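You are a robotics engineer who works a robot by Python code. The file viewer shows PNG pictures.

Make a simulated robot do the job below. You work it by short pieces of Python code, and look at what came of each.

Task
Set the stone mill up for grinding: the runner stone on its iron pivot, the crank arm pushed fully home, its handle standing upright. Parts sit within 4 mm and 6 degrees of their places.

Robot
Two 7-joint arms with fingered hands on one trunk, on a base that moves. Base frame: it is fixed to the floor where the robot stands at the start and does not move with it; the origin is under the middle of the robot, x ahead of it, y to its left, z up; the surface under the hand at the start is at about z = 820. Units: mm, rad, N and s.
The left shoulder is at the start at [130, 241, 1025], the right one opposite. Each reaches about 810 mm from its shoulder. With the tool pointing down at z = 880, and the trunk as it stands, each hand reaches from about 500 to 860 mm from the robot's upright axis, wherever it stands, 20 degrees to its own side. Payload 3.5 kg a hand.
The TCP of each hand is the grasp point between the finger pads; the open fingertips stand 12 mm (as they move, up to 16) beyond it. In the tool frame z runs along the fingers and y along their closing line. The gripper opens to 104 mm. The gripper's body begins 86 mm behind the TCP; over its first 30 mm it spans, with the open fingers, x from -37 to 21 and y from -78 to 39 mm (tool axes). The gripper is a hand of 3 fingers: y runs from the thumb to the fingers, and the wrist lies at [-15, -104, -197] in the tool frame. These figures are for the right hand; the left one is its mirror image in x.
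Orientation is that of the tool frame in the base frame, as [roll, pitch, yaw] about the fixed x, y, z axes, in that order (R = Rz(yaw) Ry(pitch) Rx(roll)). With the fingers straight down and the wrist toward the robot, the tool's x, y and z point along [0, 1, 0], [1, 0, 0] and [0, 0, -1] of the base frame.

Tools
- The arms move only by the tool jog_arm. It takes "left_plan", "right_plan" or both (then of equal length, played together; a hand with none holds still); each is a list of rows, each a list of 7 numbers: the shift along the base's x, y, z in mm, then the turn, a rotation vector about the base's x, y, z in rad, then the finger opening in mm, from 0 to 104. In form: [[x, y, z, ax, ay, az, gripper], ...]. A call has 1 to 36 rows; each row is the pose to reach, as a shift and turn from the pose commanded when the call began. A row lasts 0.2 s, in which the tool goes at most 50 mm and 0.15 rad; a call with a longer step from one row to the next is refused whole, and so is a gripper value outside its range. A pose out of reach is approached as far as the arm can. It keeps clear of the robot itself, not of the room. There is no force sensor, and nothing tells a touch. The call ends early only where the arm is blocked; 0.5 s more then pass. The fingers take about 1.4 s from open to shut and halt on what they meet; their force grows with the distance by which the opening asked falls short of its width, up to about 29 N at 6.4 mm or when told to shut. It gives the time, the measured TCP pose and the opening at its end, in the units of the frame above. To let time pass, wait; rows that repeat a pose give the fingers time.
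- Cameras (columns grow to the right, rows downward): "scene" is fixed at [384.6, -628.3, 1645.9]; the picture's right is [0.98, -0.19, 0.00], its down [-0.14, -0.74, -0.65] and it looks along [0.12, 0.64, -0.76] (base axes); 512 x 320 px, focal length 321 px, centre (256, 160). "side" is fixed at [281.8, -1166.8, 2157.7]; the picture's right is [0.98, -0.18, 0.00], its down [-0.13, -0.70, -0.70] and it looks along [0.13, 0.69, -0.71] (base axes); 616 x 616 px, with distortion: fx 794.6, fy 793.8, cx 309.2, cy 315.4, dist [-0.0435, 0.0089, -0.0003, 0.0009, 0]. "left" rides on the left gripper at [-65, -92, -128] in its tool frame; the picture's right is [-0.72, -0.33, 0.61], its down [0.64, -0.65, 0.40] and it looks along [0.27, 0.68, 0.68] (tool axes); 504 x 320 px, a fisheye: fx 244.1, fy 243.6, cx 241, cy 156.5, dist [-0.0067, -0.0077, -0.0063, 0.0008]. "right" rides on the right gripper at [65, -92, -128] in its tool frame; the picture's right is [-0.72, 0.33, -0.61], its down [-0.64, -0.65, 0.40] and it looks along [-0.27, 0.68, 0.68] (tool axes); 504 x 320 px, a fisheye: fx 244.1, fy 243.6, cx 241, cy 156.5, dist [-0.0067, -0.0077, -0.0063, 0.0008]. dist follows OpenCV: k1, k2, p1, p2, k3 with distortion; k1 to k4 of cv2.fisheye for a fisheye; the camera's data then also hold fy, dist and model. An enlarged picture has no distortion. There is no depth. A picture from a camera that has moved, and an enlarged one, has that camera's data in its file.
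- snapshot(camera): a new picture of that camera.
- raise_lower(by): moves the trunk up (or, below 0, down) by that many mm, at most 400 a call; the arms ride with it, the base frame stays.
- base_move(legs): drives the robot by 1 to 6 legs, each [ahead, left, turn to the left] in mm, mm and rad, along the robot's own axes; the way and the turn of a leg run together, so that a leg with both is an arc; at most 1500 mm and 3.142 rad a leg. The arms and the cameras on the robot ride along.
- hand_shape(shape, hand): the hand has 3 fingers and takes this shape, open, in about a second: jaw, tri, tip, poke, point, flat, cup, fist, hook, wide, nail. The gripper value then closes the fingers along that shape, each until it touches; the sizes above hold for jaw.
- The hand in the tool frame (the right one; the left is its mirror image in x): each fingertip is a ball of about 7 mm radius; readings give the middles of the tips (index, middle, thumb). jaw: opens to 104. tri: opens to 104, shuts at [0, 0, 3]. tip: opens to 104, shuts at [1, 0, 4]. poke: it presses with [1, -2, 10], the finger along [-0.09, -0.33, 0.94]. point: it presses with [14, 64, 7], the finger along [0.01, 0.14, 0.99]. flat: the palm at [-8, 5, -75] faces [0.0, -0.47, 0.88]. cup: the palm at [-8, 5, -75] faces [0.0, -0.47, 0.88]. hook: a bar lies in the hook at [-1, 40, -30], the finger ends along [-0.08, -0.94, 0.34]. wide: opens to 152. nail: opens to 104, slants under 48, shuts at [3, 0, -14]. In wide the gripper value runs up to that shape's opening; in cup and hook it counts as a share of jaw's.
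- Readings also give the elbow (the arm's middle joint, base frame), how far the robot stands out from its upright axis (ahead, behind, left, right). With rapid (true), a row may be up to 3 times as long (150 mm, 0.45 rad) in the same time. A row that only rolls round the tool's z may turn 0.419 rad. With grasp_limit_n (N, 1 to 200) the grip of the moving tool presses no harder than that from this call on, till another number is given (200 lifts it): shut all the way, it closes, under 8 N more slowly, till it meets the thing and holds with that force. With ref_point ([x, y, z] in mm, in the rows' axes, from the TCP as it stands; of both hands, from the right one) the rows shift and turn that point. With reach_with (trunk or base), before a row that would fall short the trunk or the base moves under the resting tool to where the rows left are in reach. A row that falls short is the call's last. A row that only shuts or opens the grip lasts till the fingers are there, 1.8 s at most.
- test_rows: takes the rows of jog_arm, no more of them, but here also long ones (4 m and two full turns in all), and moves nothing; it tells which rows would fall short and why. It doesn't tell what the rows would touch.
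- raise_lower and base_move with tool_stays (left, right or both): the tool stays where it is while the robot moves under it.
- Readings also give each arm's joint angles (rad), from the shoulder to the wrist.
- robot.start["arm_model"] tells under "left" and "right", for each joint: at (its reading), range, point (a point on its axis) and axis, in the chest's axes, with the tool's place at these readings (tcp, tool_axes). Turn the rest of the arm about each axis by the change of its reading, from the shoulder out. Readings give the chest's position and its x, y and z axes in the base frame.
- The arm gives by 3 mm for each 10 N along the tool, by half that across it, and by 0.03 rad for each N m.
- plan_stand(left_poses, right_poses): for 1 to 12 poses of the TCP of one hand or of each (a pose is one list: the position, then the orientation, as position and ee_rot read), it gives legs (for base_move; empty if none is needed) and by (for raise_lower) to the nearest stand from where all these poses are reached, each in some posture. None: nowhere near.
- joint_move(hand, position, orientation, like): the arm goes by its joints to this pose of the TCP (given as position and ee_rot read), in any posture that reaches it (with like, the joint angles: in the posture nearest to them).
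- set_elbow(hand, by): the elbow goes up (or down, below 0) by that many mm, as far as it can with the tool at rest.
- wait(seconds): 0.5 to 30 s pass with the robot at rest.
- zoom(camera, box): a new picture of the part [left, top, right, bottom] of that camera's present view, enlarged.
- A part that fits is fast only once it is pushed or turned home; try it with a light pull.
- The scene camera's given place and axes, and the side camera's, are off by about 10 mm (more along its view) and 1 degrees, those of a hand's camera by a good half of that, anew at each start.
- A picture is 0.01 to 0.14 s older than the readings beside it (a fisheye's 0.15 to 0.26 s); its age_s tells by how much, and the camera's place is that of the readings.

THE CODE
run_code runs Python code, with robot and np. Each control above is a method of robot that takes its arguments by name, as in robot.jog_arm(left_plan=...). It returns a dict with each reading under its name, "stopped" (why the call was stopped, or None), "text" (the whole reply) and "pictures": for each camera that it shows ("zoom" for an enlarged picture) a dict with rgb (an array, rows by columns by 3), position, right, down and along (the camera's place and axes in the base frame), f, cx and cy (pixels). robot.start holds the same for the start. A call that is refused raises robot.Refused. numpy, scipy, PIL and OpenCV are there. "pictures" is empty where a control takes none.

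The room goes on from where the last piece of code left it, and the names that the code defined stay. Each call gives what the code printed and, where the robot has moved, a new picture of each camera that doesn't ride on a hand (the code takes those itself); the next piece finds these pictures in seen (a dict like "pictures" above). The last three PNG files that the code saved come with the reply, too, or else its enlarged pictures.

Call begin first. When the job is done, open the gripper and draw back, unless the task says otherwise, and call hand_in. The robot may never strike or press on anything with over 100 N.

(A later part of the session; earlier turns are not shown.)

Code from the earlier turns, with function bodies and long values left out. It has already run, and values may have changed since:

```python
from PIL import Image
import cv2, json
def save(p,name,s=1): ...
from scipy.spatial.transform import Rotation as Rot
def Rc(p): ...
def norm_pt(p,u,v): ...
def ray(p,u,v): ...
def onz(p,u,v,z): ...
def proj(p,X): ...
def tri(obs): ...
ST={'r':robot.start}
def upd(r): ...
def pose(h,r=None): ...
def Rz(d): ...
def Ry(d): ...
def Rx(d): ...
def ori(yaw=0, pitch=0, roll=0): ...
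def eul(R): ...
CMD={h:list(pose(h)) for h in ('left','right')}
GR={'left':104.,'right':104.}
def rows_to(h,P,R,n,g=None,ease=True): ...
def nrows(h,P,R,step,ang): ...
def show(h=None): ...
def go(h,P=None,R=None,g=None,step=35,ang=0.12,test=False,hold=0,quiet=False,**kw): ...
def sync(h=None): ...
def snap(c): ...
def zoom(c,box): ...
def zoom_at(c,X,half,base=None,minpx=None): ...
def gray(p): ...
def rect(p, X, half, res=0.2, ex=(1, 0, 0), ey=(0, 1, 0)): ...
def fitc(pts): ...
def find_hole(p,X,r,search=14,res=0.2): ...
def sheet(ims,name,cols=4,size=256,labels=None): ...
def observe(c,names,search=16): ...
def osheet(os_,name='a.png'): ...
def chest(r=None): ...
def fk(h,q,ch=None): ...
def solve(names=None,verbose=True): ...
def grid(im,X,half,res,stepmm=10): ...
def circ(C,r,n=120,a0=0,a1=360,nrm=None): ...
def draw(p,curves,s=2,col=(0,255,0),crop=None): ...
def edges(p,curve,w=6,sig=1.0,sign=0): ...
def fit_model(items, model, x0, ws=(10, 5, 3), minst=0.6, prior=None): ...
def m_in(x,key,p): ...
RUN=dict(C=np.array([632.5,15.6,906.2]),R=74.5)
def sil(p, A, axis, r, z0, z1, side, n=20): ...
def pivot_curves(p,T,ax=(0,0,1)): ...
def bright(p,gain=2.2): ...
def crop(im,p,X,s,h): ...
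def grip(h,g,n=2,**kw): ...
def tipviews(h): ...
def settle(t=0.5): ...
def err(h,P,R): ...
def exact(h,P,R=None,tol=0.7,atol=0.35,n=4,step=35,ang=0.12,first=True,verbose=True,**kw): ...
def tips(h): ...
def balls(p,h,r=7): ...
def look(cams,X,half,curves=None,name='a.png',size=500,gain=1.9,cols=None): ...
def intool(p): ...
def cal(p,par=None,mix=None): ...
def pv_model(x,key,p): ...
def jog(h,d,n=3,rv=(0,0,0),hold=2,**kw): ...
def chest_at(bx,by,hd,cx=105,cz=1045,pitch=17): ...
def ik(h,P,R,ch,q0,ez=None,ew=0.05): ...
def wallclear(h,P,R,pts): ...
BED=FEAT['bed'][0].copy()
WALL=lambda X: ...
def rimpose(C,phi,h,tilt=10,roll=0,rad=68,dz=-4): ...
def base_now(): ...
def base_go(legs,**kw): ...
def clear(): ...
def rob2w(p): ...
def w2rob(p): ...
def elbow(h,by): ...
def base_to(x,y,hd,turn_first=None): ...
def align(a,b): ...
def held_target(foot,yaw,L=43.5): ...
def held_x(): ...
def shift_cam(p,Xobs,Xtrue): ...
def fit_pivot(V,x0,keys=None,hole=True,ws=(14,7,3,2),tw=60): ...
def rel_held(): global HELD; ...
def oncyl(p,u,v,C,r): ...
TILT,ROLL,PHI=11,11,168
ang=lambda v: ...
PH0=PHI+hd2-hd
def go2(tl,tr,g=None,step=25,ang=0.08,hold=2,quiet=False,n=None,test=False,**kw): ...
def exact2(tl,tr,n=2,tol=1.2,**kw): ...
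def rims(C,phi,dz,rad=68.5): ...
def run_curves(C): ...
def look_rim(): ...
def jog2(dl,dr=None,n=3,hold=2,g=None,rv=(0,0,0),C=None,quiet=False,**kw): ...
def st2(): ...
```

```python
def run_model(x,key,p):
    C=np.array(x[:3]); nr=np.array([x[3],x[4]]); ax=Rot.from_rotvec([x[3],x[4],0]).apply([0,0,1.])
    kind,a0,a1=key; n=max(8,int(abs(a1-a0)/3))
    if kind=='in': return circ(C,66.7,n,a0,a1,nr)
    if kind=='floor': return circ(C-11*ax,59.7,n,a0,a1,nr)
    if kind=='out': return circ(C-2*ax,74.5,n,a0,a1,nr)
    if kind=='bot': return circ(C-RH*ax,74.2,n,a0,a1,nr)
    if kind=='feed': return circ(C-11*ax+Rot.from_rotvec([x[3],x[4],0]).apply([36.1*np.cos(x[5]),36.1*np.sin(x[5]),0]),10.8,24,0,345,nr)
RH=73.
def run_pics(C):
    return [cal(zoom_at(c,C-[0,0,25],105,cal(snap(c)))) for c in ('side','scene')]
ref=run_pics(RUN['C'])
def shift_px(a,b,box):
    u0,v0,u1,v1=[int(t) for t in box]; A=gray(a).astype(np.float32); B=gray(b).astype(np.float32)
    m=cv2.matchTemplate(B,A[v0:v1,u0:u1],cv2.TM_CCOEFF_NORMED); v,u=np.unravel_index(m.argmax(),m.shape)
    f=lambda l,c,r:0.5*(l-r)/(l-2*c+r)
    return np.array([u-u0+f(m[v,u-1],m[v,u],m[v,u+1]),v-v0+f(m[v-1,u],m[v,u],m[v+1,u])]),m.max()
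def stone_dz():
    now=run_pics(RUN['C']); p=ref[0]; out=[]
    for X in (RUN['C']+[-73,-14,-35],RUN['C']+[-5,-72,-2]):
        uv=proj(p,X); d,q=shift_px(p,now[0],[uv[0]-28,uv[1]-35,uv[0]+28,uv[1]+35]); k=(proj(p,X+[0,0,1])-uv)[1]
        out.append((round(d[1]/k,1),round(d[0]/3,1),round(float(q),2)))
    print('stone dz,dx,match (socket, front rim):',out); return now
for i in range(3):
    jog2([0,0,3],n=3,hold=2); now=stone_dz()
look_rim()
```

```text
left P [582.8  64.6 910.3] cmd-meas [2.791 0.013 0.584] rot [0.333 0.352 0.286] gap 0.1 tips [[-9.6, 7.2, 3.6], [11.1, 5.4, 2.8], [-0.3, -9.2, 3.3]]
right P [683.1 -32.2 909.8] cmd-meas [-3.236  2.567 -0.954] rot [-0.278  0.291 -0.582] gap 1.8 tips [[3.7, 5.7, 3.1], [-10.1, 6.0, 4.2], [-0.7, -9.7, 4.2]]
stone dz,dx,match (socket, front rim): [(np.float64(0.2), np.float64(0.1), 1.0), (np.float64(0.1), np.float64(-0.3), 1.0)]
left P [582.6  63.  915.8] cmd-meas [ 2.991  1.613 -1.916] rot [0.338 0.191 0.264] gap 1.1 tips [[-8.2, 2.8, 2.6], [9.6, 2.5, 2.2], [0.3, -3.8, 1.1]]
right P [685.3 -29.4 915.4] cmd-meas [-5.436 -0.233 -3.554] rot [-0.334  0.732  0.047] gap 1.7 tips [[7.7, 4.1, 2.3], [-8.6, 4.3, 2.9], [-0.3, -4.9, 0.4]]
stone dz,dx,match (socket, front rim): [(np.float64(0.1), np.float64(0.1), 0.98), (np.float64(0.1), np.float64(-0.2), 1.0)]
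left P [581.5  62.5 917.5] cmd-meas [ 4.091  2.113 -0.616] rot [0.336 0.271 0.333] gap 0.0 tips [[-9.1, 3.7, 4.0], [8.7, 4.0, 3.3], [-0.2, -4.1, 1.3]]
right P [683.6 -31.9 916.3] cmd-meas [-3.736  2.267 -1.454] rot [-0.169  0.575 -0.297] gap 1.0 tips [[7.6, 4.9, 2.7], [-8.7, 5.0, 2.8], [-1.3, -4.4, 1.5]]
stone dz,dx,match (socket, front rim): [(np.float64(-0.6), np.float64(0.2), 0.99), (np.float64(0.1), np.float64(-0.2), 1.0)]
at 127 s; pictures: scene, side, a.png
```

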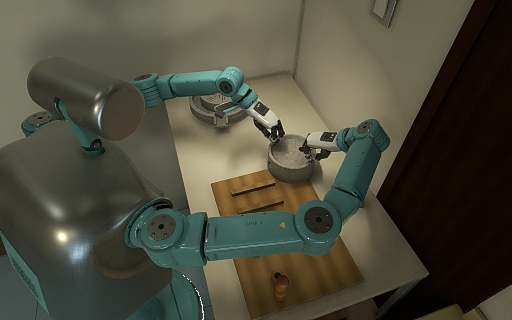

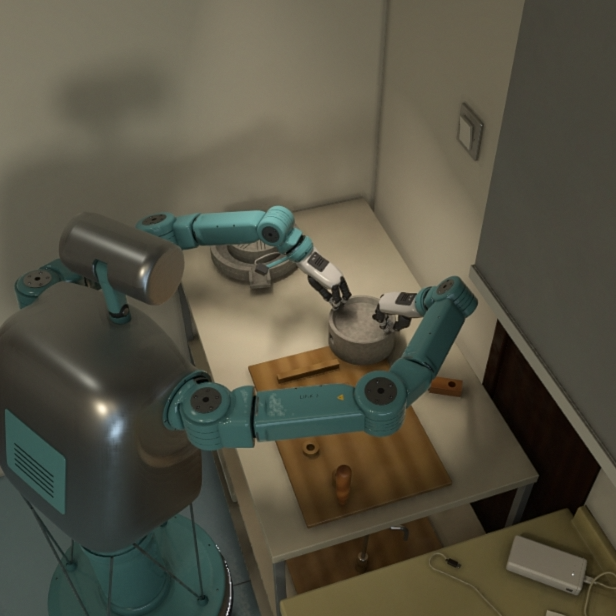

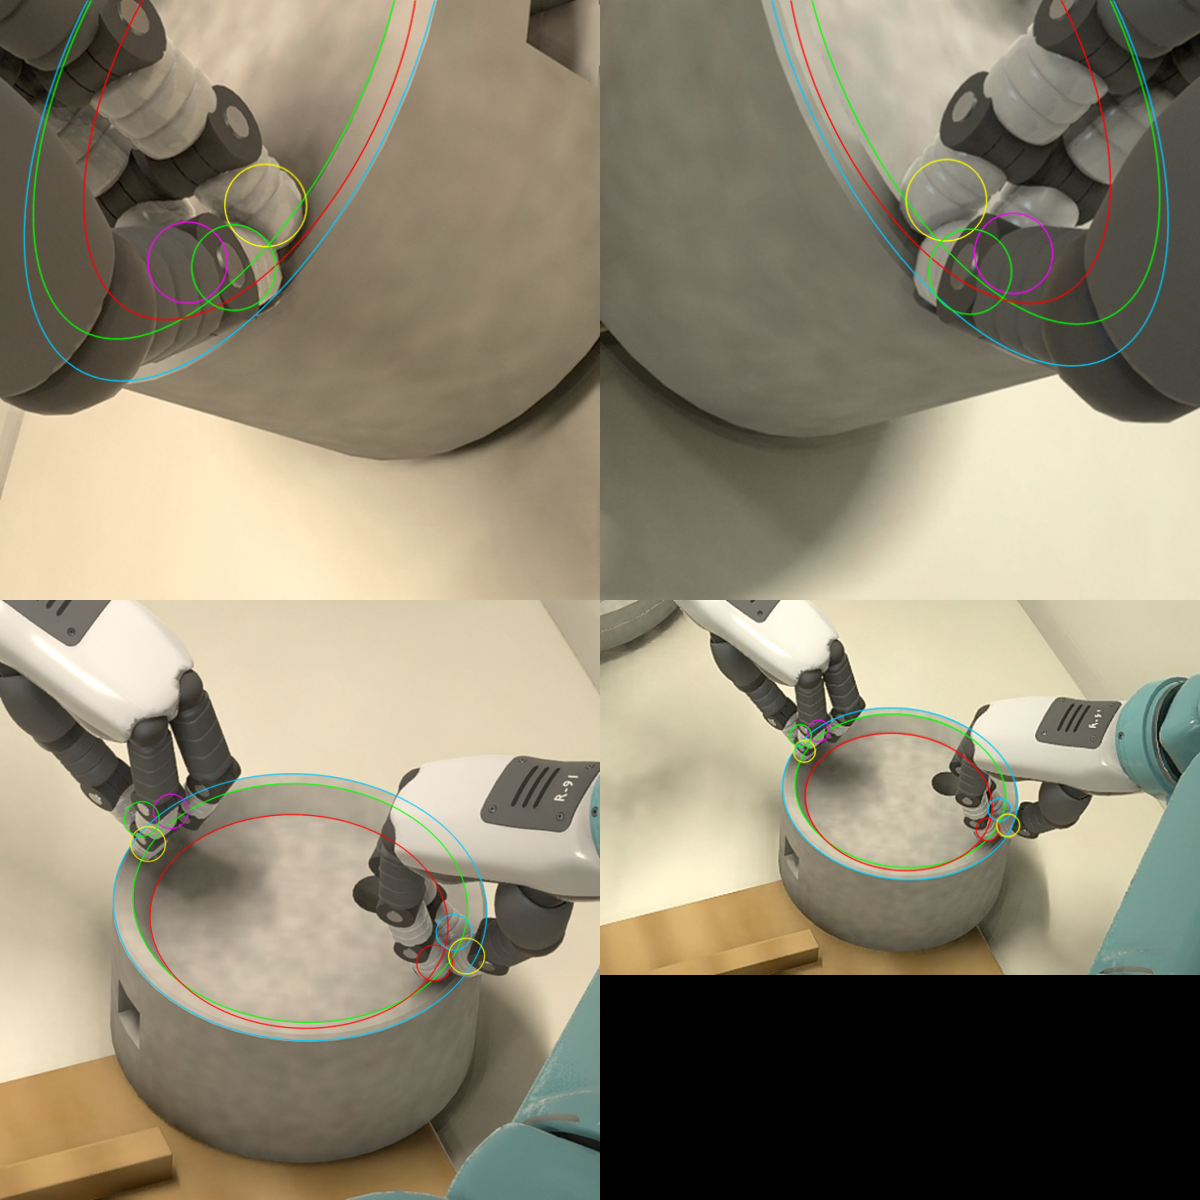

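```python
jog2([0,0,8],n=2,hold=3,g=36.,quiet=True)
TILT=18
exact2(*rims(RUN['C'],PH0,14,rad=65),step=10)
exact2(*rims(RUN['C'],PH0,-4.5,rad=62),step=8)
def tipinfo(C=None):
    C=RUN['C'] if C is None else C
    for h in ('left','right'):
        t=tips(h)-C; print(h,'r',np.hypot(t[:,0],t[:,1]),'z',t[:,2],'az',np.degrees(np.arctan2(t[:,1],t[:,0])))
tipinfo(); show()
look_rim()
```

```text
left at [585.3  61.6 921.8] rest [ 0.433 -1.092 -0.336] [0.169 0.261 0.538] cmd-meas [2.501 1.379 1.353] elb [206.3, 258.2, 997.5]
right at [679.2 -28.5 920.2] rest [ 0.99  -0.31   1.264] [-0.363  0.618 -0.031] cmd-meas [-3.319  1.893  0.477] elb [576.5, -331.7, 1045.0]
left at [588.1  57.6 902.7] rest [-0.188  0.847  0.264] [0.169 0.261 0.538] cmd-meas [1.563 1.813 1.211] elb [208.8, 254.6, 988.8]
right at [679.1 -26.5 903. ] rest [-1.09  -0.249 -0.036] [-0.363  0.618 -0.031] cmd-meas [-3.413  1.076  0.298] elb [574.0, -330.2, 1035.7]
left r [37.324 37.203 85.878] z [ -3.061   0.865 -15.195] az [152.139 124.526 135.293]
right r [38.338 38.539 85.698] z [ -2.085   1.436 -14.359] az [-56.018 -29.    -41.662]
left P [588.1  57.6 902.7] err [-1.563 -1.813 -1.211] rerr(deg) [-0.169 -0.261 -0.538] gap 36.2 elb [208.8, 254.6, 988.8] q [1.674, 0.028, -1.203, 1.269, 1.443, -0.885, -0.44]
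right P [679.1 -26.5 903. ] err [ 3.413 -1.076 -0.298] rerr(deg) [ 0.363 -0.618  0.031] gap 35.8 elb [574.0, -330.2, 1035.7] q [1.84, 0.923, -1.428, 1.054, 2.456, -1.504, -1.656]
t 131.9 base [23.9, -185.1, 0.69] out [650.0, 240.0, 303.0, 533.0] chest [104.9, -117.7, 1042.5]
at 132 s; pictures: scene, side, a.png
```

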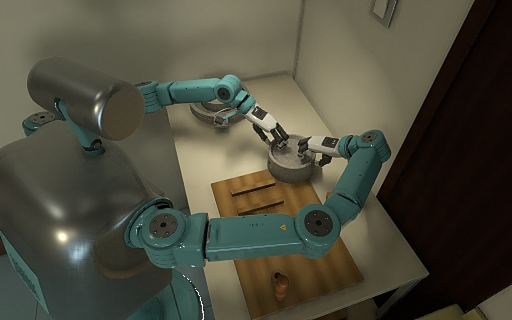

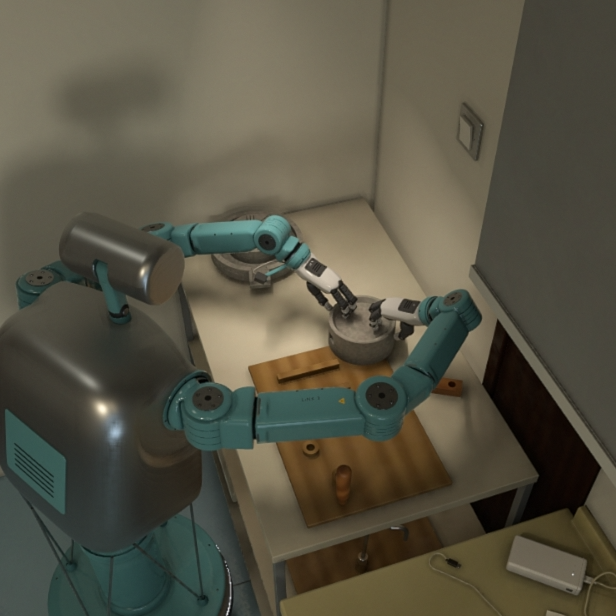

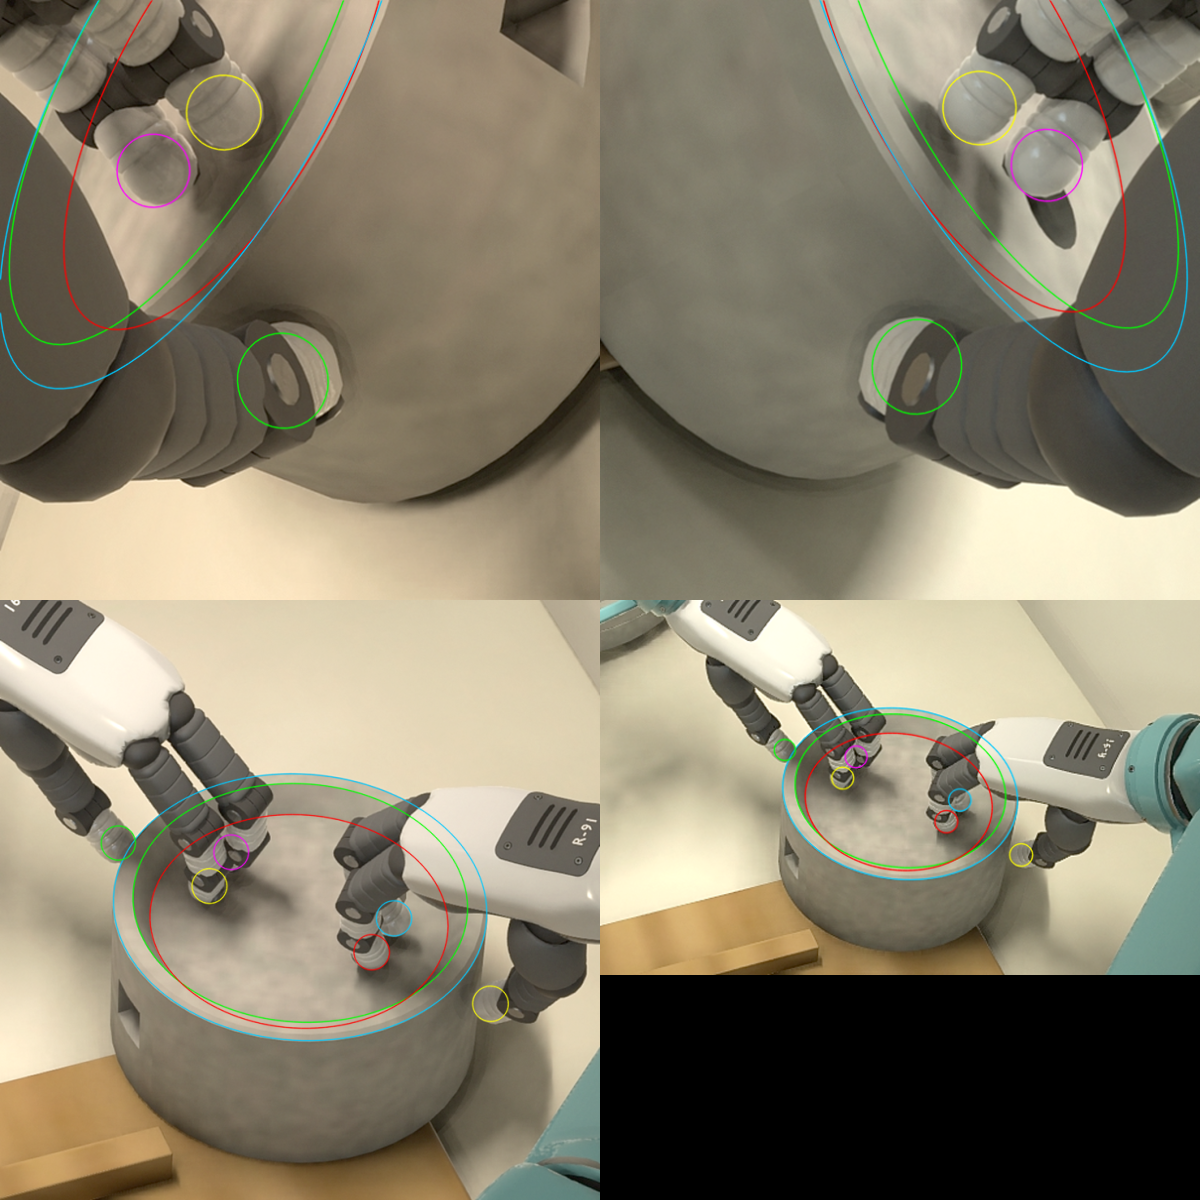

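```python
def U(a): return np.array([np.cos(np.radians(a)),np.sin(np.radians(a)),0])
OFF0={h:CMD[h][0]-pose(h)[0] for h in CMD}
def load(phi):
    u=U(phi); s=''
    for h,sg in (('left',1),('right',-1)):
        d=CMD[h][0]-pose(h)[0]-OFF0[h]; s+='%s: in %.1f tang %.1f up %.1f thumb %s gap %s | '%(h,-sg*d@u,d@U(phi+90),d[2],ST['r'][h+'_fingertips'][2],ST['r'][h+'_finger_gap'])
    print(s)
u=U(PH0)
for i in range(4):
    jog2(-4*u,4*u,n=2,hold=2,quiet=True); load(PH0)
tipinfo(); now=stone_dz()
```

```text
left: in 0.3 tang 2.1 up -0.4 thumb [0.2, -26.7, 2.4] gap 36.2 | right: in 1.8 tang 1.5 up -0.6 thumb [0.4, -25.0, 2.5] gap 35.8 | 
left: in 2.2 tang -1.2 up 0.2 thumb [0.6, -27.5, 3.1] gap 36.8 | right: in 1.7 tang -1.8 up -0.2 thumb [0.1, -26.8, 2.5] gap 36.6 | 
left: in 3.9 tang -0.2 up 0.8 thumb [-0.5, -29.5, 2.7] gap 37.5 | right: in 3.4 tang -0.2 up -0.5 thumb [-0.5, -29.2, 3.4] gap 37.7 | 
left: in 5.9 tang -0.8 up 0.1 thumb [0.0, -30.0, 2.9] gap 37.5 | right: in 6.9 tang -0.5 up -2.3 thumb [0.2, -30.1, 3.6] gap 37.4 | 
left r [27.911 27.22  78.886] z [ -3.435   0.497 -16.518] az [159.024 121.411 135.758]
right r [29.587 29.737 81.274] z [  0.039   3.47  -14.338] az [-60.493 -25.216 -41.51 ]
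stone dz,dx,match (socket, front rim): [(np.float64(-0.5), np.float64(0.3), 0.99), (np.float64(0.1), np.float64(-0.4), 1.0)]
at 137 s; pictures: scene, side, 396_zoom.png, 398_zoom.png
```

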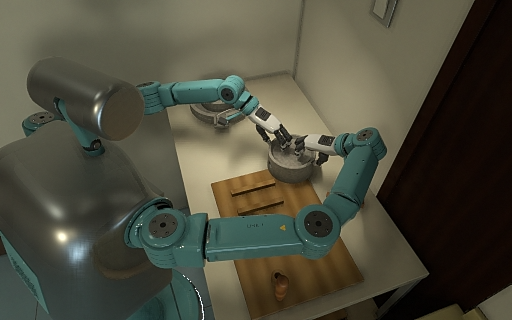

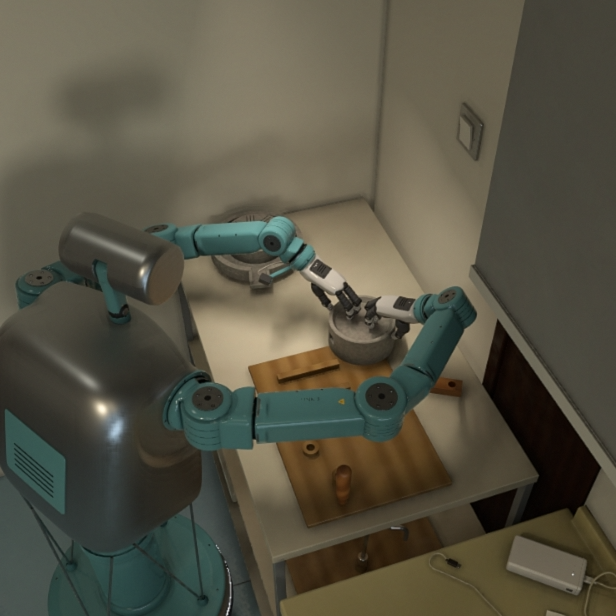

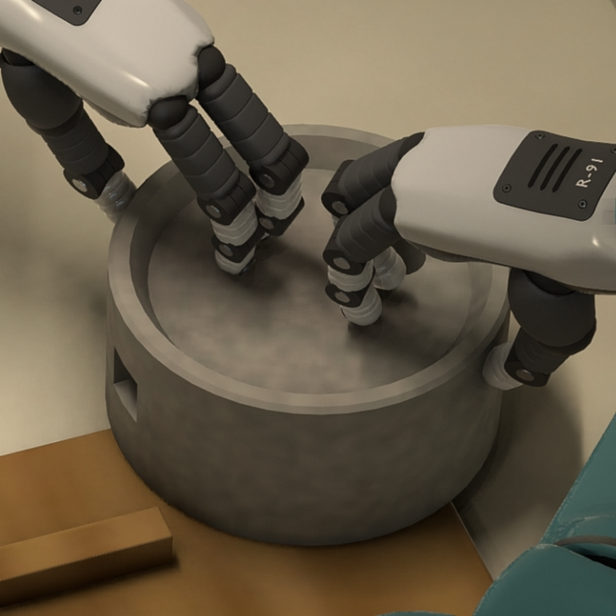

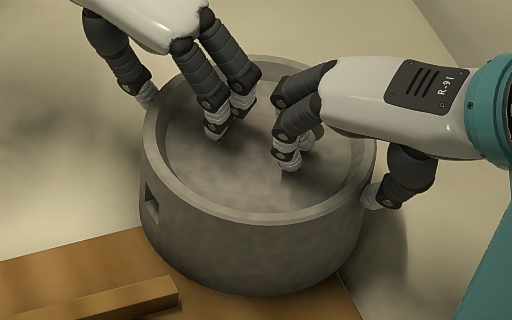

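```python
for i in range(4):
    jog2([0,0,3],n=3,hold=2,quiet=True); load(PH0); now=stone_dz()
tipinfo(); save(now[0],'a.png',1.3)
```

```text
left: in 7.2 tang 0.9 up 2.3 thumb [-1.0, -29.2, 2.9] gap 36.2 | right: in 6.8 tang -0.4 up -0.4 thumb [0.8, -27.8, 2.4] gap 35.2 | 
stone dz,dx,match (socket, front rim): [(np.float64(-0.3), np.float64(0.3), 0.99), (np.float64(0.1), np.float64(-0.3), 1.0)]
left: in 6.9 tang 0.8 up 5.8 thumb [-0.6, -27.5, 3.3] gap 34.6 | right: in 8.3 tang -1.0 up 2.6 thumb [0.8, -27.8, 2.4] gap 34.3 | 
stone dz,dx,match (socket, front rim): [(np.float64(-0.2), np.float64(0.3), 0.99), (np.float64(0.1), np.float64(-0.3), 1.0)]
left: in 6.9 tang 2.3 up 7.5 thumb [-0.6, -27.5, 3.3] gap 34.1 | right: in 9.8 tang -0.5 up 5.5 thumb [0.8, -27.8, 2.4] gap 34.0 | 
stone dz,dx,match (socket, front rim): [(np.float64(0.6), np.float64(1.7), 0.99), (np.float64(0.5), np.float64(1.7), 1.0)]
left: in 7.4 tang 3.2 up 5.3 thumb [1.5, -25.5, 2.6] gap 33.6 | right: in 7.5 tang -0.3 up 4.2 thumb [-2.9, -27.7, 3.8] gap 32.7 | 
stone dz,dx,match (socket, front rim): [(np.float64(1.1), np.float64(2.4), 0.99), (np.float64(1.0), np.float64(2.5), 1.0)]
left r [28.093 29.925 76.494] z [ 3.277  7.141 -7.707] az [150.311 114.756 131.995]
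right r [30.018 30.414 79.659] z [ 5.628  8.933 -7.774] az [-59.717 -25.067 -39.407]
at 142 s; pictures: scene, side, a.png
```

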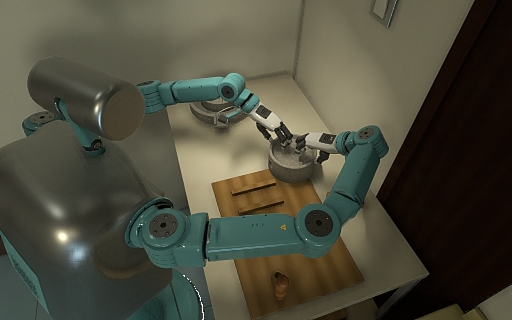

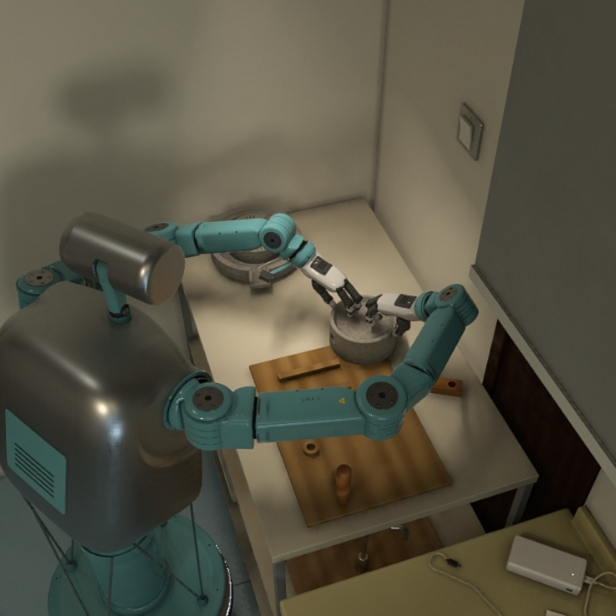

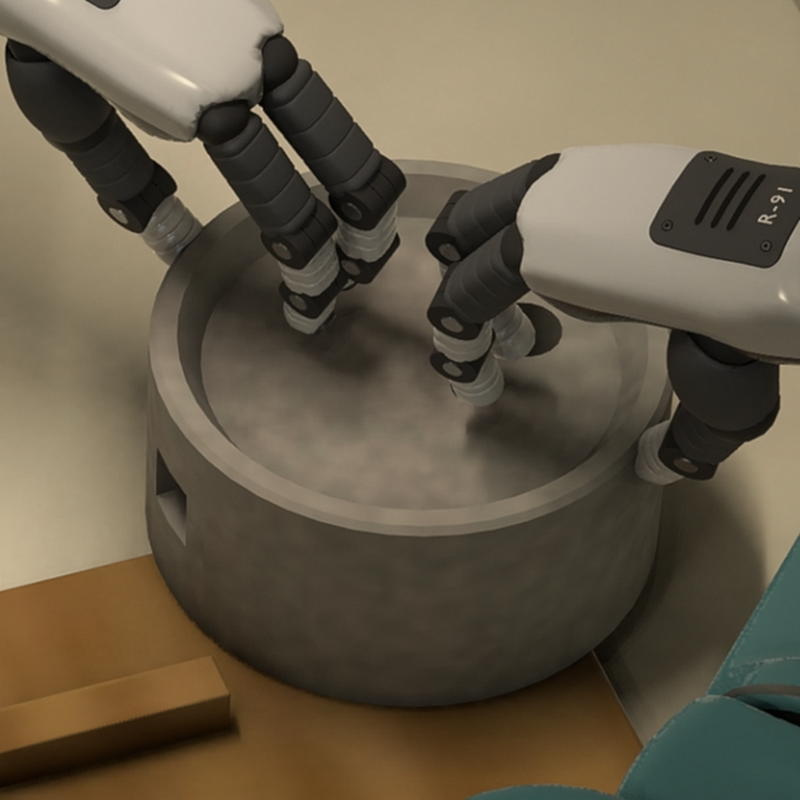

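```python
jog2([0,0,-4],n=3,hold=1,quiet=True); load(PH0)
jog2(18*u,-18*u,n=5,hold=2,quiet=True); load(PH0)
jog2([0,0,90]+22*u,np.array([0,0,90])-5*u,n=6,hold=2)
now=run_pics(RUN['C'])
x0=np.r_[RUN['C']+[2.4,1,0],0,0,np.radians(11)]
def fit_run(pics,x0,ws=(8,4,2),keys=None,tw=300):
    items=[]
    for p in pics:
        a=ang(np.array(p['position'])-x0[:3])
        ks=(keys or {}).get(p['cam']) or [('in',0,357),('floor',a+110,a+250),('feed',0,1)]
        items+=[(p,k) for k in ks]
    return fit_model(items,run_model,x0,ws=ws,minst=0.5,prior=lambda x:(x[3:5]-x0[3:5])*tw)
pics=now+[cal(zoom_at(h,RUN['C'],90,cal(snap(h)))) for h in ('left','right')]
xr,e=fit_run(pics,x0,tw=3000); print(xr,np.degrees(xr[3:]),e)
sheet([draw(bright(p,1.7),[run_model(xr,k,p) for k in [('in',0,360),('floor',0,360),('feed',0,1),('bot',0,360)]],1.2) for p in pics],'a.png',2,600)
```

```text
left: in 7.9 tang 3.0 up 1.7 thumb [1.5, -25.5, 2.6] gap 34.2 | right: in 9.1 tang 0.5 up -0.1 thumb [-1.9, -26.2, 3.3] gap 33.1 | 
left: in 1.6 tang -1.9 up -0.2 thumb [-1.6, -22.5, 2.4] gap 35.0 | right: in -0.7 tang -0.4 up 0.0 thumb [2.2, -19.6, 1.6] gap 34.0 | 
left P [569.7  73.5 999.4] cmd-meas [2.525 2.402 2.511] rot [0.169 0.261 0.538] gap 35.4 tips [[-8.8, 25.2, 4.7], [9.4, 24.8, 4.1], [-0.3, -26.4, 2.9]]
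right P [ 687.2  -32.6 1000.9] cmd-meas [-6.427  2.367  0.398] rot [-0.226  0.179 -0.305] gap 34.9 tips [[8.6, 25.3, 3.7], [-9.7, 25.3, 3.9], [0.1, -24.9, 3.2]]
[635.899  17.072 906.129   0.003  -0.002   0.194] [ 0.159 -0.116 11.112] 0.507366200342698
at 148 s; pictures: scene, side, a.png
```

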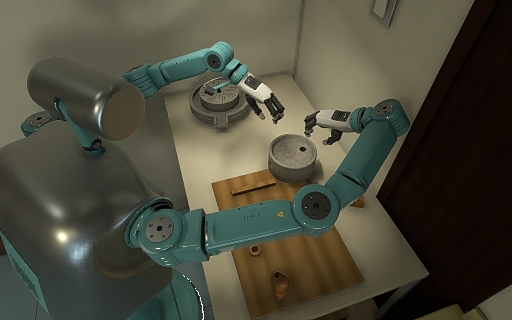

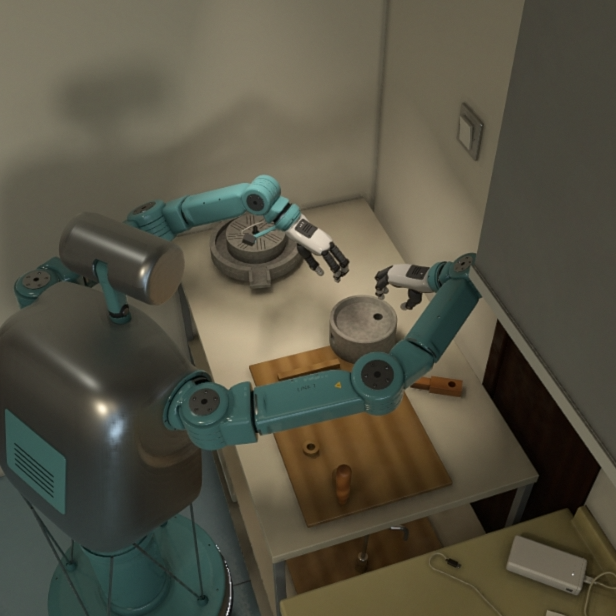

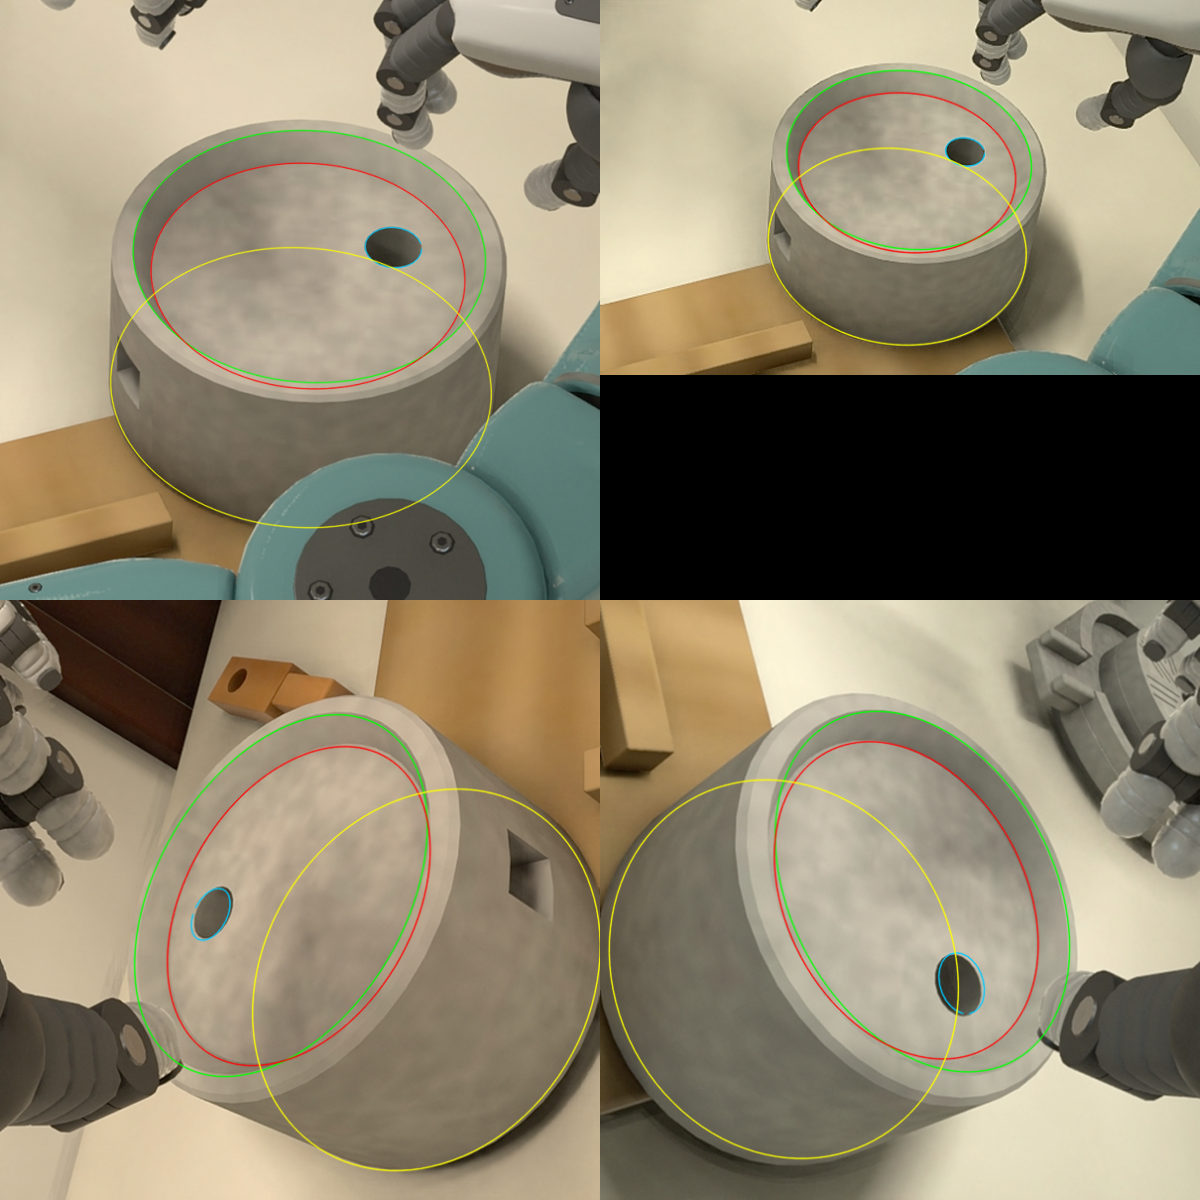

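```python
RUN['C']=np.array([635.6,16.9,907.2])
Nn=np.array([0,-0.47,0.88]); Nn/=np.linalg.norm(Nn); Ff=np.array([0,Nn[2],-Nn[1]]); Xx=np.array([1.,0,0])
def palmpose(h,C,psi,beta,rad=74.5,along=0,toe=0,lean=0):
    # palm point at distance rad from the axis through C; fingers along psi, pitched down by beta; along: contact is that far along the fingers
    s=1 if h=='left' else -1
    n=-s*U(psi+90); f=U(psi)*np.cos(np.radians(beta))+np.array([0,0,-1.])*np.sin(np.radians(beta))
    W=np.c_[np.cross(f,n),f,n]
    R=W@np.c_[Xx,Ff,Nn].T
    R=Rot.from_rotvec(U(psi)*np.radians(lean)*-s).as_matrix()@Rz(-s*toe)@R
    pt=np.array([8.*s,5,-75])+along*Ff
    return np.array(C)-rad*n-R@pt,R
for (bx,by,hd,C,psi) in [(24,-185,25,RUN['C']-[0,0,25],25),(24,-185,40,RUN['C']-[0,0,25],30),(24,-185,55,BED+[0,0,50],55),(24,-185,55,BED+[0,0,85],55),(24,-185,65,BED+[0,0,50],60)]:
    print(hd,C)
    for cz,cx,pi in ((1043,105,17),(1120,78,13)):
        ch=chest_at(bx,by,hd,cx,cz,pi)
        for h in ('left','right'):
            P,R=palmpose(h,C,psi,20,along=20)
            q_,e,pts,m=ik(h,P,R,ch,np.array([1.5,0.6,-0.8,1.7,0.3,0.3,0.]),cz-30,0.03); w=wallclear(h,P,R,pts)
            print('  ',cz,h,'e%.0f m%.2f'%(e,m),'el',np.round(pts[3]),'wr',np.round(pts[5]),'wall %d %d'%(w['el'],w['wr']),q_)
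```

```text
25 [635.6  16.9 882.2]
   1043 left e0 m0.00 el [196.  22. 788.] wr [430.  65. 935.] wall 378 380 [ 0.642 -0.401 -0.287  1.788 -0.052 -0.993  1.492]
   1043 right e0 m0.00 el [ 514. -450.  959.] wr [ 540. -172.  935.] wall 886 593 [ 1.494  0.843 -1.46   1.985  0.128 -0.713  3.002]
   1120 left e0 m0.00 el [165.  11. 863.] wr [430.  65. 935.] wall 386 380 [ 0.545 -0.401 -0.189  1.541  0.047 -0.722  1.349]
   1120 right e0 m0.00 el [ 475. -440.  982.] wr [ 540. -172.  935.] wall 872 593 [ 1.192  0.733 -1.355  1.739 -0.061 -0.549  3.002]
40 [635.6  16.9 882.2]
   1043 left e0 m0.00 el [211. 225. 939.] wr [426.  47. 935.] wall 179 398 [ 1.527 -0.058 -1.521  1.44   0.08  -0.904  3.002]
   1043 right e0 m0.00 el [ 520. -454.  975.] wr [ 557. -180.  935.] wall 892 599 [ 1.091  1.307 -1.081  2.176  0.107 -0.577  3.002]
   1120 left e0 m0.00 el [182. 179. 969.] wr [426.  47. 935.] wall 221 398 [ 1.273 -0.115 -1.482  1.172 -0.117 -0.681  3.002]
   1120 right e0 m0.00 el [ 493. -446.  993.] wr [ 557. -180.  935.] wall 880 599 [ 0.769  1.114 -0.939  1.941 -0.094 -0.457  3.002]
55 [445.926 374.824 941.14 ]
   1043 left e0 m0.00 el [102. 138. 829.] wr [244. 314. 994.] wall 252 91 [ 0.92  -0.401 -0.053  1.661  0.075 -1.12   1.361]
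   1043 right e0 m0.14 el [564. -95. 990.] wr [458. 164. 994.] wall 541 235 [ 1.676  0.614 -1.454  1.725  0.375 -0.719  2.861]
   1120 left e0 m0.00 el [ 79. 109. 898.] wr [244. 314. 994.] wall 278 91 [ 0.8   -0.401  0.03   1.446  0.159 -0.873  1.204]
   1120 right e0 m0.00 el [ 533. -103. 1035.] wr [458. 164. 994.] wall 544 235 [ 1.495  0.536 -1.524  1.513  0.156 -0.549  3.002]
55 [445.926 374.824 976.14 ]
   1043 left e0 m0.20 el [-33. 347. 998.] wr [ 244.  314. 1029.] wall 28 91 [ 1.709  0.468 -1.386  1.672  0.432 -0.839  2.805]
   1043 right e0 m0.38 el [558. -92. 973.] wr [ 458.  164. 1029.] wall 537 236 [ 1.587  0.583 -1.22   1.736  0.498 -0.823  2.623]
   1120 left e0 m0.00 el [ 86. 118. 907.] wr [ 244.  314. 1029.] wall 270 91 [ 0.852 -0.401  0.012  1.491  0.123 -0.959  1.267]
   1120 right e0 m0.00 el [ 540. -102. 1064.] wr [ 458.  164. 1029.] wall 544 235 [ 1.609  0.554 -1.581  1.557  0.253 -0.578  3.002]
65 [445.926 374.824 941.14 ]
   1043 left e0 m0.00 el [ -30.  309. 1005.] wr [250. 296. 994.] wall 66 105 [ 1.762  0.151 -1.571  1.431  0.324 -0.776  3.002]
   1043 right e0 m0.08 el [ 585.  -92. 1012.] wr [476. 166. 994.] wall 540 235 [ 1.74   0.949 -1.551  1.886  0.381 -0.613  2.924]
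   1120 left e0 m0.00 el [ 42. 126. 917.] wr [250. 296. 994.] wall 257 105 [ 0.895 -0.401 -0.293  1.198  0.042 -0.705  1.561]
   1120 right e0 m0.00 el [ 559.  -97. 1042.] wr [476. 166. 994.] wall 543 235 [ 1.445  0.849 -1.48   1.684  0.15  -0.488  3.002]
at 148 s; pictures: none, as the robot has not moved
```

```python
def scan(beta,along,stands,cz=1043,cx=105,pi=17):
    for (bx,by,hd,C,psi) in stands:
        ch=chest_at(bx,by,hd,cx,cz,pi); s='b%d hd%d z%d psi%d'%(beta,hd,C[2],psi)
        for h in ('left','right'):
            P,R=palmpose(h,C,psi,beta,along=along)
            q_,e,pts,m=ik(h,P,R,ch,np.array([1.8,0.6,-1.2,1.7,1.0,-1.2,2.3]),cz+20,0.02); w=wallclear(h,P,R,pts)
            s+=' | %s e%.0f m%.2f el%s wall %d %d %d q567 %s'%(h[0],e,m,np.round(pts[3]),w['el'],w['wr'],w['cam'],np.round(q_[4:],2))
        print(s)
for beta,along in ((35,65),(50,70),(65,70),(90,70)):
    scan(beta,along,[(24,-185,22,RUN['C']-[0,0,22],22),(24,-185,56,BED+[0,0,52],56),(24,-185,56,BED+[0,0,87],56)])
```

```text
b35 hd22 z885 psi22 | l e0 m0.00 el[258. 299. 990.] wall 111 374 442 q567 [ 0.54 -1.08  3.  ] | r e0 m0.00 el[ 518. -453. 1022.] wall 890 594 588 q567 [ 0.6  -0.89  3.  ]
b35 hd56 z943 psi56 | l e0 m0.08 el[ -40.  347. 1063.] wall 27 111 137 q567 [ 0.81 -0.89  2.93] | r e0 m0.19 el[ 573. -103. 1063.] wall 550 253 236 q567 [ 0.88 -0.8   2.81]
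b35 hd56 z978 psi56 | l e0 m0.19 el[ -38.  347. 1063.] wall 27 111 137 q567 [ 0.88 -0.98  2.81] | r e0 m0.30 el[ 572. -101. 1063.] wall 548 253 236 q567 [ 0.98 -0.89  2.7 ]
b50 hd22 z885 psi22 | l e0 m0.03 el[ 266.  294. 1063.] wall 117 366 431 q567 [ 1.03 -0.96  2.97] | r e0 m0.19 el[ 521. -439. 1063.] wall 877 588 577 q567 [ 1.12 -0.88  2.82]
b50 hd56 z943 psi56 | l e0 m0.36 el[ -21.  342. 1063.] wall 34 92 105 q567 [ 1.21 -1.05  2.64] | r e0 m0.48 el[ 563.  -82. 1063.] wall 528 234 205 q567 [ 1.3  -1.    2.53]
b50 hd56 z978 psi56 | l e0 m0.42 el[ -13.  340. 1063.] wall 37 92 105 q567 [ 1.21 -1.17  2.58] | r e0 m0.53 el[ 559.  -75. 1063.] wall 520 234 205 q567 [ 1.31 -1.13  2.48]
b65 hd22 z885 psi22 | l e0 m0.29 el[ 279.  280. 1063.] wall 133 353 418 q567 [ 1.43 -1.08  2.71] | r e0 m0.44 el[ 527. -414. 1063.] wall 852 578 564 q567 [ 1.51 -1.05  2.56]
b65 hd56 z943 psi56 | l e0 m0.58 el[  15.  329. 1063.] wall 52 64 68 q567 [ 1.45 -1.27  2.43] | r e0 m0.66 el[ 542.  -47. 1063.] wall 490 206 167 q567 [ 1.54 -1.26  2.34]
b65 hd56 z978 psi56 | l e0 m0.60 el[  29.  322. 1063.] wall 60 64 68 q567 [ 1.36 -1.41  2.39] | r e0 m0.61 el[ 534.  -35. 1063.] wall 477 206 167 q567 [ 1.47 -1.4   2.32]
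b90 hd22 z885 psi22 | l e0 m0.58 el[ 318.  222. 1063.] wall 196 329 397 q567 [ 1.84 -1.42  2.38] | r e0 m0.56 el[ 530. -340. 1063.] wall 780 560 543 q567 [ 1.89 -1.45  2.3 ]
b90 hd56 z943 psi56 | l e15 m0.16 el[ 115.  249. 1103.] wall 144 5 5 q567 [ 1.72 -1.62  2.  ] | r e4 m0.16 el[ 426.   47. 1104.] wall 382 155 105 q567 [ 1.67 -1.7   1.89]
b90 hd56 z978 psi56 | l e22 m0.16 el[ 112.  246. 1119.] wall 146 9 5 q567 [ 1.42 -1.69  2.02] | r e11 m0.16 el[ 424.   43. 1121.] wall 386 161 105 q567 [ 1.8  -1.73  1.91]
at 148 s; pictures: none, as the robot has not moved
```

```python
b,hd=base_now()
Cw=np.array([RUN['C'][0]-20,RUN['C'][1]+20,1020])
tl=palmpose('left',Cw,30,55,110,70); tr=palmpose('right',Cw,30,55,110,70)
print(tl[0],tr[0],np.degrees(np.linalg.norm(Rot.from_matrix(tr[1]@CMD['right'][1].T).as_rotvec())),np.degrees(np.linalg.norm(Rot.from_matrix(tl[1]@CMD['left'][1].T).as_rotvec())))
def mid(h,T,s):
    rv=Rot.from_matrix(T[1]@CMD[h][1].T).as_rotvec(); return CMD[h][0]+(T[0]-CMD[h][0])*s, Rot.from_rotvec(rv*s).as_matrix()@CMD[h][1]
ch=chest()
for h,T in (('left',tl),('right',tr)):
    q=np.array(ST['r'][h+'_joint angles'])
    for s in np.linspace(0,1,6):
        P,R=mid(h,T,s); q,e,pts,m=ik(h,P,R,ch,q,1070,0.02); print(h,'%.1f e%.0f m%.2f'%(s,e,m),'el',np.round(pts[3]),'wr',np.round(pts[5]),np.round(q,2))
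t=go2(tl,tr,ang=0.12,test=True)
```

```text
[ 581.12    64.9   1056.599] [ 622.609   -6.961 1056.599] 176.53726533719808 152.93699314899303
left 0.0 e0 m0.49 el [ 198.  272. 1070.] wr [ 446.  175. 1157.] [ 1.95  0.09 -1.27  1.26  1.7  -0.93 -0.4 ]
left 0.2 e0 m0.53 el [ 190.  281. 1070.] wr [ 435.  175. 1156.] [ 1.95  0.13 -1.28  1.33  1.55 -0.87  0.24]
left 0.4 e0 m0.55 el [ 186.  285. 1070.] wr [ 423.  165. 1158.] [ 1.95  0.15 -1.27  1.4   1.37 -0.91  0.93]
left 0.6 e0 m0.54 el [ 188.  283. 1070.] wr [ 415.  150. 1165.] [ 1.94  0.14 -1.24  1.46  1.24 -1.04  1.56]
left 0.8 e0 m0.49 el [ 197.  273. 1070.] wr [ 412.  131. 1180.] [ 1.94  0.09 -1.18  1.46  1.19 -1.23  2.11]
left 1.0 e0 m0.39 el [ 212.  254. 1070.] wr [ 416.  114. 1200.] [ 1.93  0.01 -1.09  1.41  1.19 -1.42  2.61]
right 0.0 e0 m0.31 el [ 574. -311. 1070.] wr [ 787. -151. 1157.] [ 1.98  0.85 -1.29  0.92  2.38 -1.7  -1.49]
right 0.2 e0 m0.27 el [ 567. -359. 1070.] wr [ 773. -181. 1136.] [ 2.03  1.01 -1.48  1.13  2.59 -1.37 -0.96]
right 0.4 e0 m0.29 el [ 550. -411. 1070.] wr [ 732. -206. 1125.] [ 2.11  1.19 -1.61  1.44  2.57 -1.01 -0.34]
right 0.6 e0 m0.64 el [ 532. -447. 1070.] wr [ 676. -215. 1133.] [ 2.21  1.31 -1.67  1.73  2.23 -0.78  0.57]
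right 0.8 e0 m0.58 el [ 528. -452. 1070.] wr [ 621. -204. 1159.] [ 2.19  1.34 -1.53  1.93  1.77 -0.92  1.62]
right 1.0 e0 m0.54 el [ 546. -420. 1070.] wr [ 582. -174. 1200.] [ 2.04  1.21 -1.2   1.98  1.63 -1.33  2.42]
every row is in reach
left fingertips at the last pose, as now bent (base frame): [[592.0, 82.0, 1041.0], [580.0, 74.0, 1031.0], [575.0, 45.0, 1073.0]]
right fingertips at the last pose, as now bent (base frame): [[649.0, -5.0, 1043.0], [636.0, -12.0, 1032.0], [608.0, -2.0, 1074.0]]
at 148 s; pictures: scene, side
```

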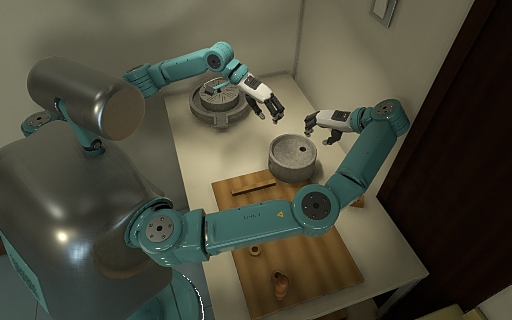

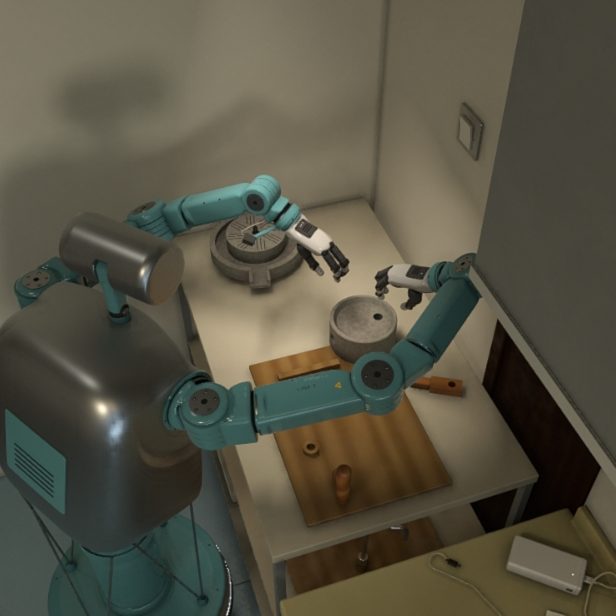

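```python
stages=[(mid('left',tl,s),mid('right',tr,s)) for s in (0.25,0.5,0.75,1.0)]
for a_,b_ in stages:
    go2(a_,b_,ang=0.12,hold=0,quiet=True); w=clear(); print(ST['r']['right_elbow'],ST['r']['left_elbow'],[np.round(err(h,*CMD[h])[0],1) for h in CMD])
    if w['el']<40 or ST['r']['right_elbow'][2]<1025: print('pause'); break
else:
    for h in ('left','right'): upd(robot.hand_shape(shape='flat',hand=h)); GR[h]=104.
show(); st2()
a=zoom('side',[260,170,460,370]); save(bright(a,1.6),'a.png',1.5)
Image.fromarray(np.vstack([cv2.resize(bright(snap(c),1.6)['rgb'],None,fx=2,fy=2) for c in ('left','right')])).save('b.png')
```

```text
left wall clearance {'sh': 293, 'el': 125, 'wr': 274, 'cam': 409, 'tips': 435}
[563.0, -368.7, 1058.4] [194.1, 280.4, 1038.4] [array([3.2, 1.3, 1.9]), array([-4.5,  1.4,  0.4])]
left wall clearance {'sh': 293, 'el': 122, 'wr': 289, 'cam': 423, 'tips': 435}
[539.5, -426.0, 1061.0] [190.8, 279.7, 1038.7] [array([3.9, 2.7, 2.1]), array([-4.7,  0.8, -0.6])]
left wall clearance {'sh': 292, 'el': 132, 'wr': 309, 'cam': 410, 'tips': 432}
[522.9, -454.6, 1074.6] [199.8, 269.2, 1038.4] [array([1.6, 0.5, 0.5]), array([-4.7,  3.4,  0.2])]
left wall clearance {'sh': 292, 'el': 156, 'wr': 331, 'cam': 382, 'tips': 435}
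[530.7, -435.6, 1107.4] [216.5, 248.1, 1050.5] [array([2.7, 1.3, 1.4]), array([-4.2,  1.1,  1.1])]
left P [ 578.4   63.4 1055.1] err [-2.72  -1.5   -1.499] rerr(deg) [ 0.421 -0.296 -0.133] gap 0.0 elb [216.5, 248.1, 1050.5] q [1.861, -0.023, -0.991, 1.436, 1.091, -1.499, 2.585]
right P [ 626.7   -8.1 1055.7] err [ 4.091 -1.139 -0.899] rerr(deg) [-0.144 -0.093  0.418] gap 96.0 elb [530.7, -435.6, 1107.4] q [2.506, 1.229, -1.759, 1.958, 1.749, -1.159, 2.367]
t 158.3 base [23.9, -185.1, 0.69] out [659.0, 240.0, 303.0, 583.0] chest [105.3, -117.0, 1042.1]
left P [ 578.4   63.4 1055.1] cmd-meas [2.72  1.5   1.499] rot [-0.421  0.296  0.133] gap 0.0 tips [[-10.5, 95.6, -24.1], [11.6, 106.0, -19.0], [-40.4, 55.4, -47.3]]
right P [ 626.7   -8.1 1055.7] cmd-meas [-4.091  1.139  0.899] rot [ 0.144  0.093 -0.418] gap 96.0 tips [[11.0, 92.5, -20.1], [-11.3, 103.9, -16.6], [46.2, 53.7, -46.2]]
at 158 s; pictures: scene, side, a.png, b.png
```

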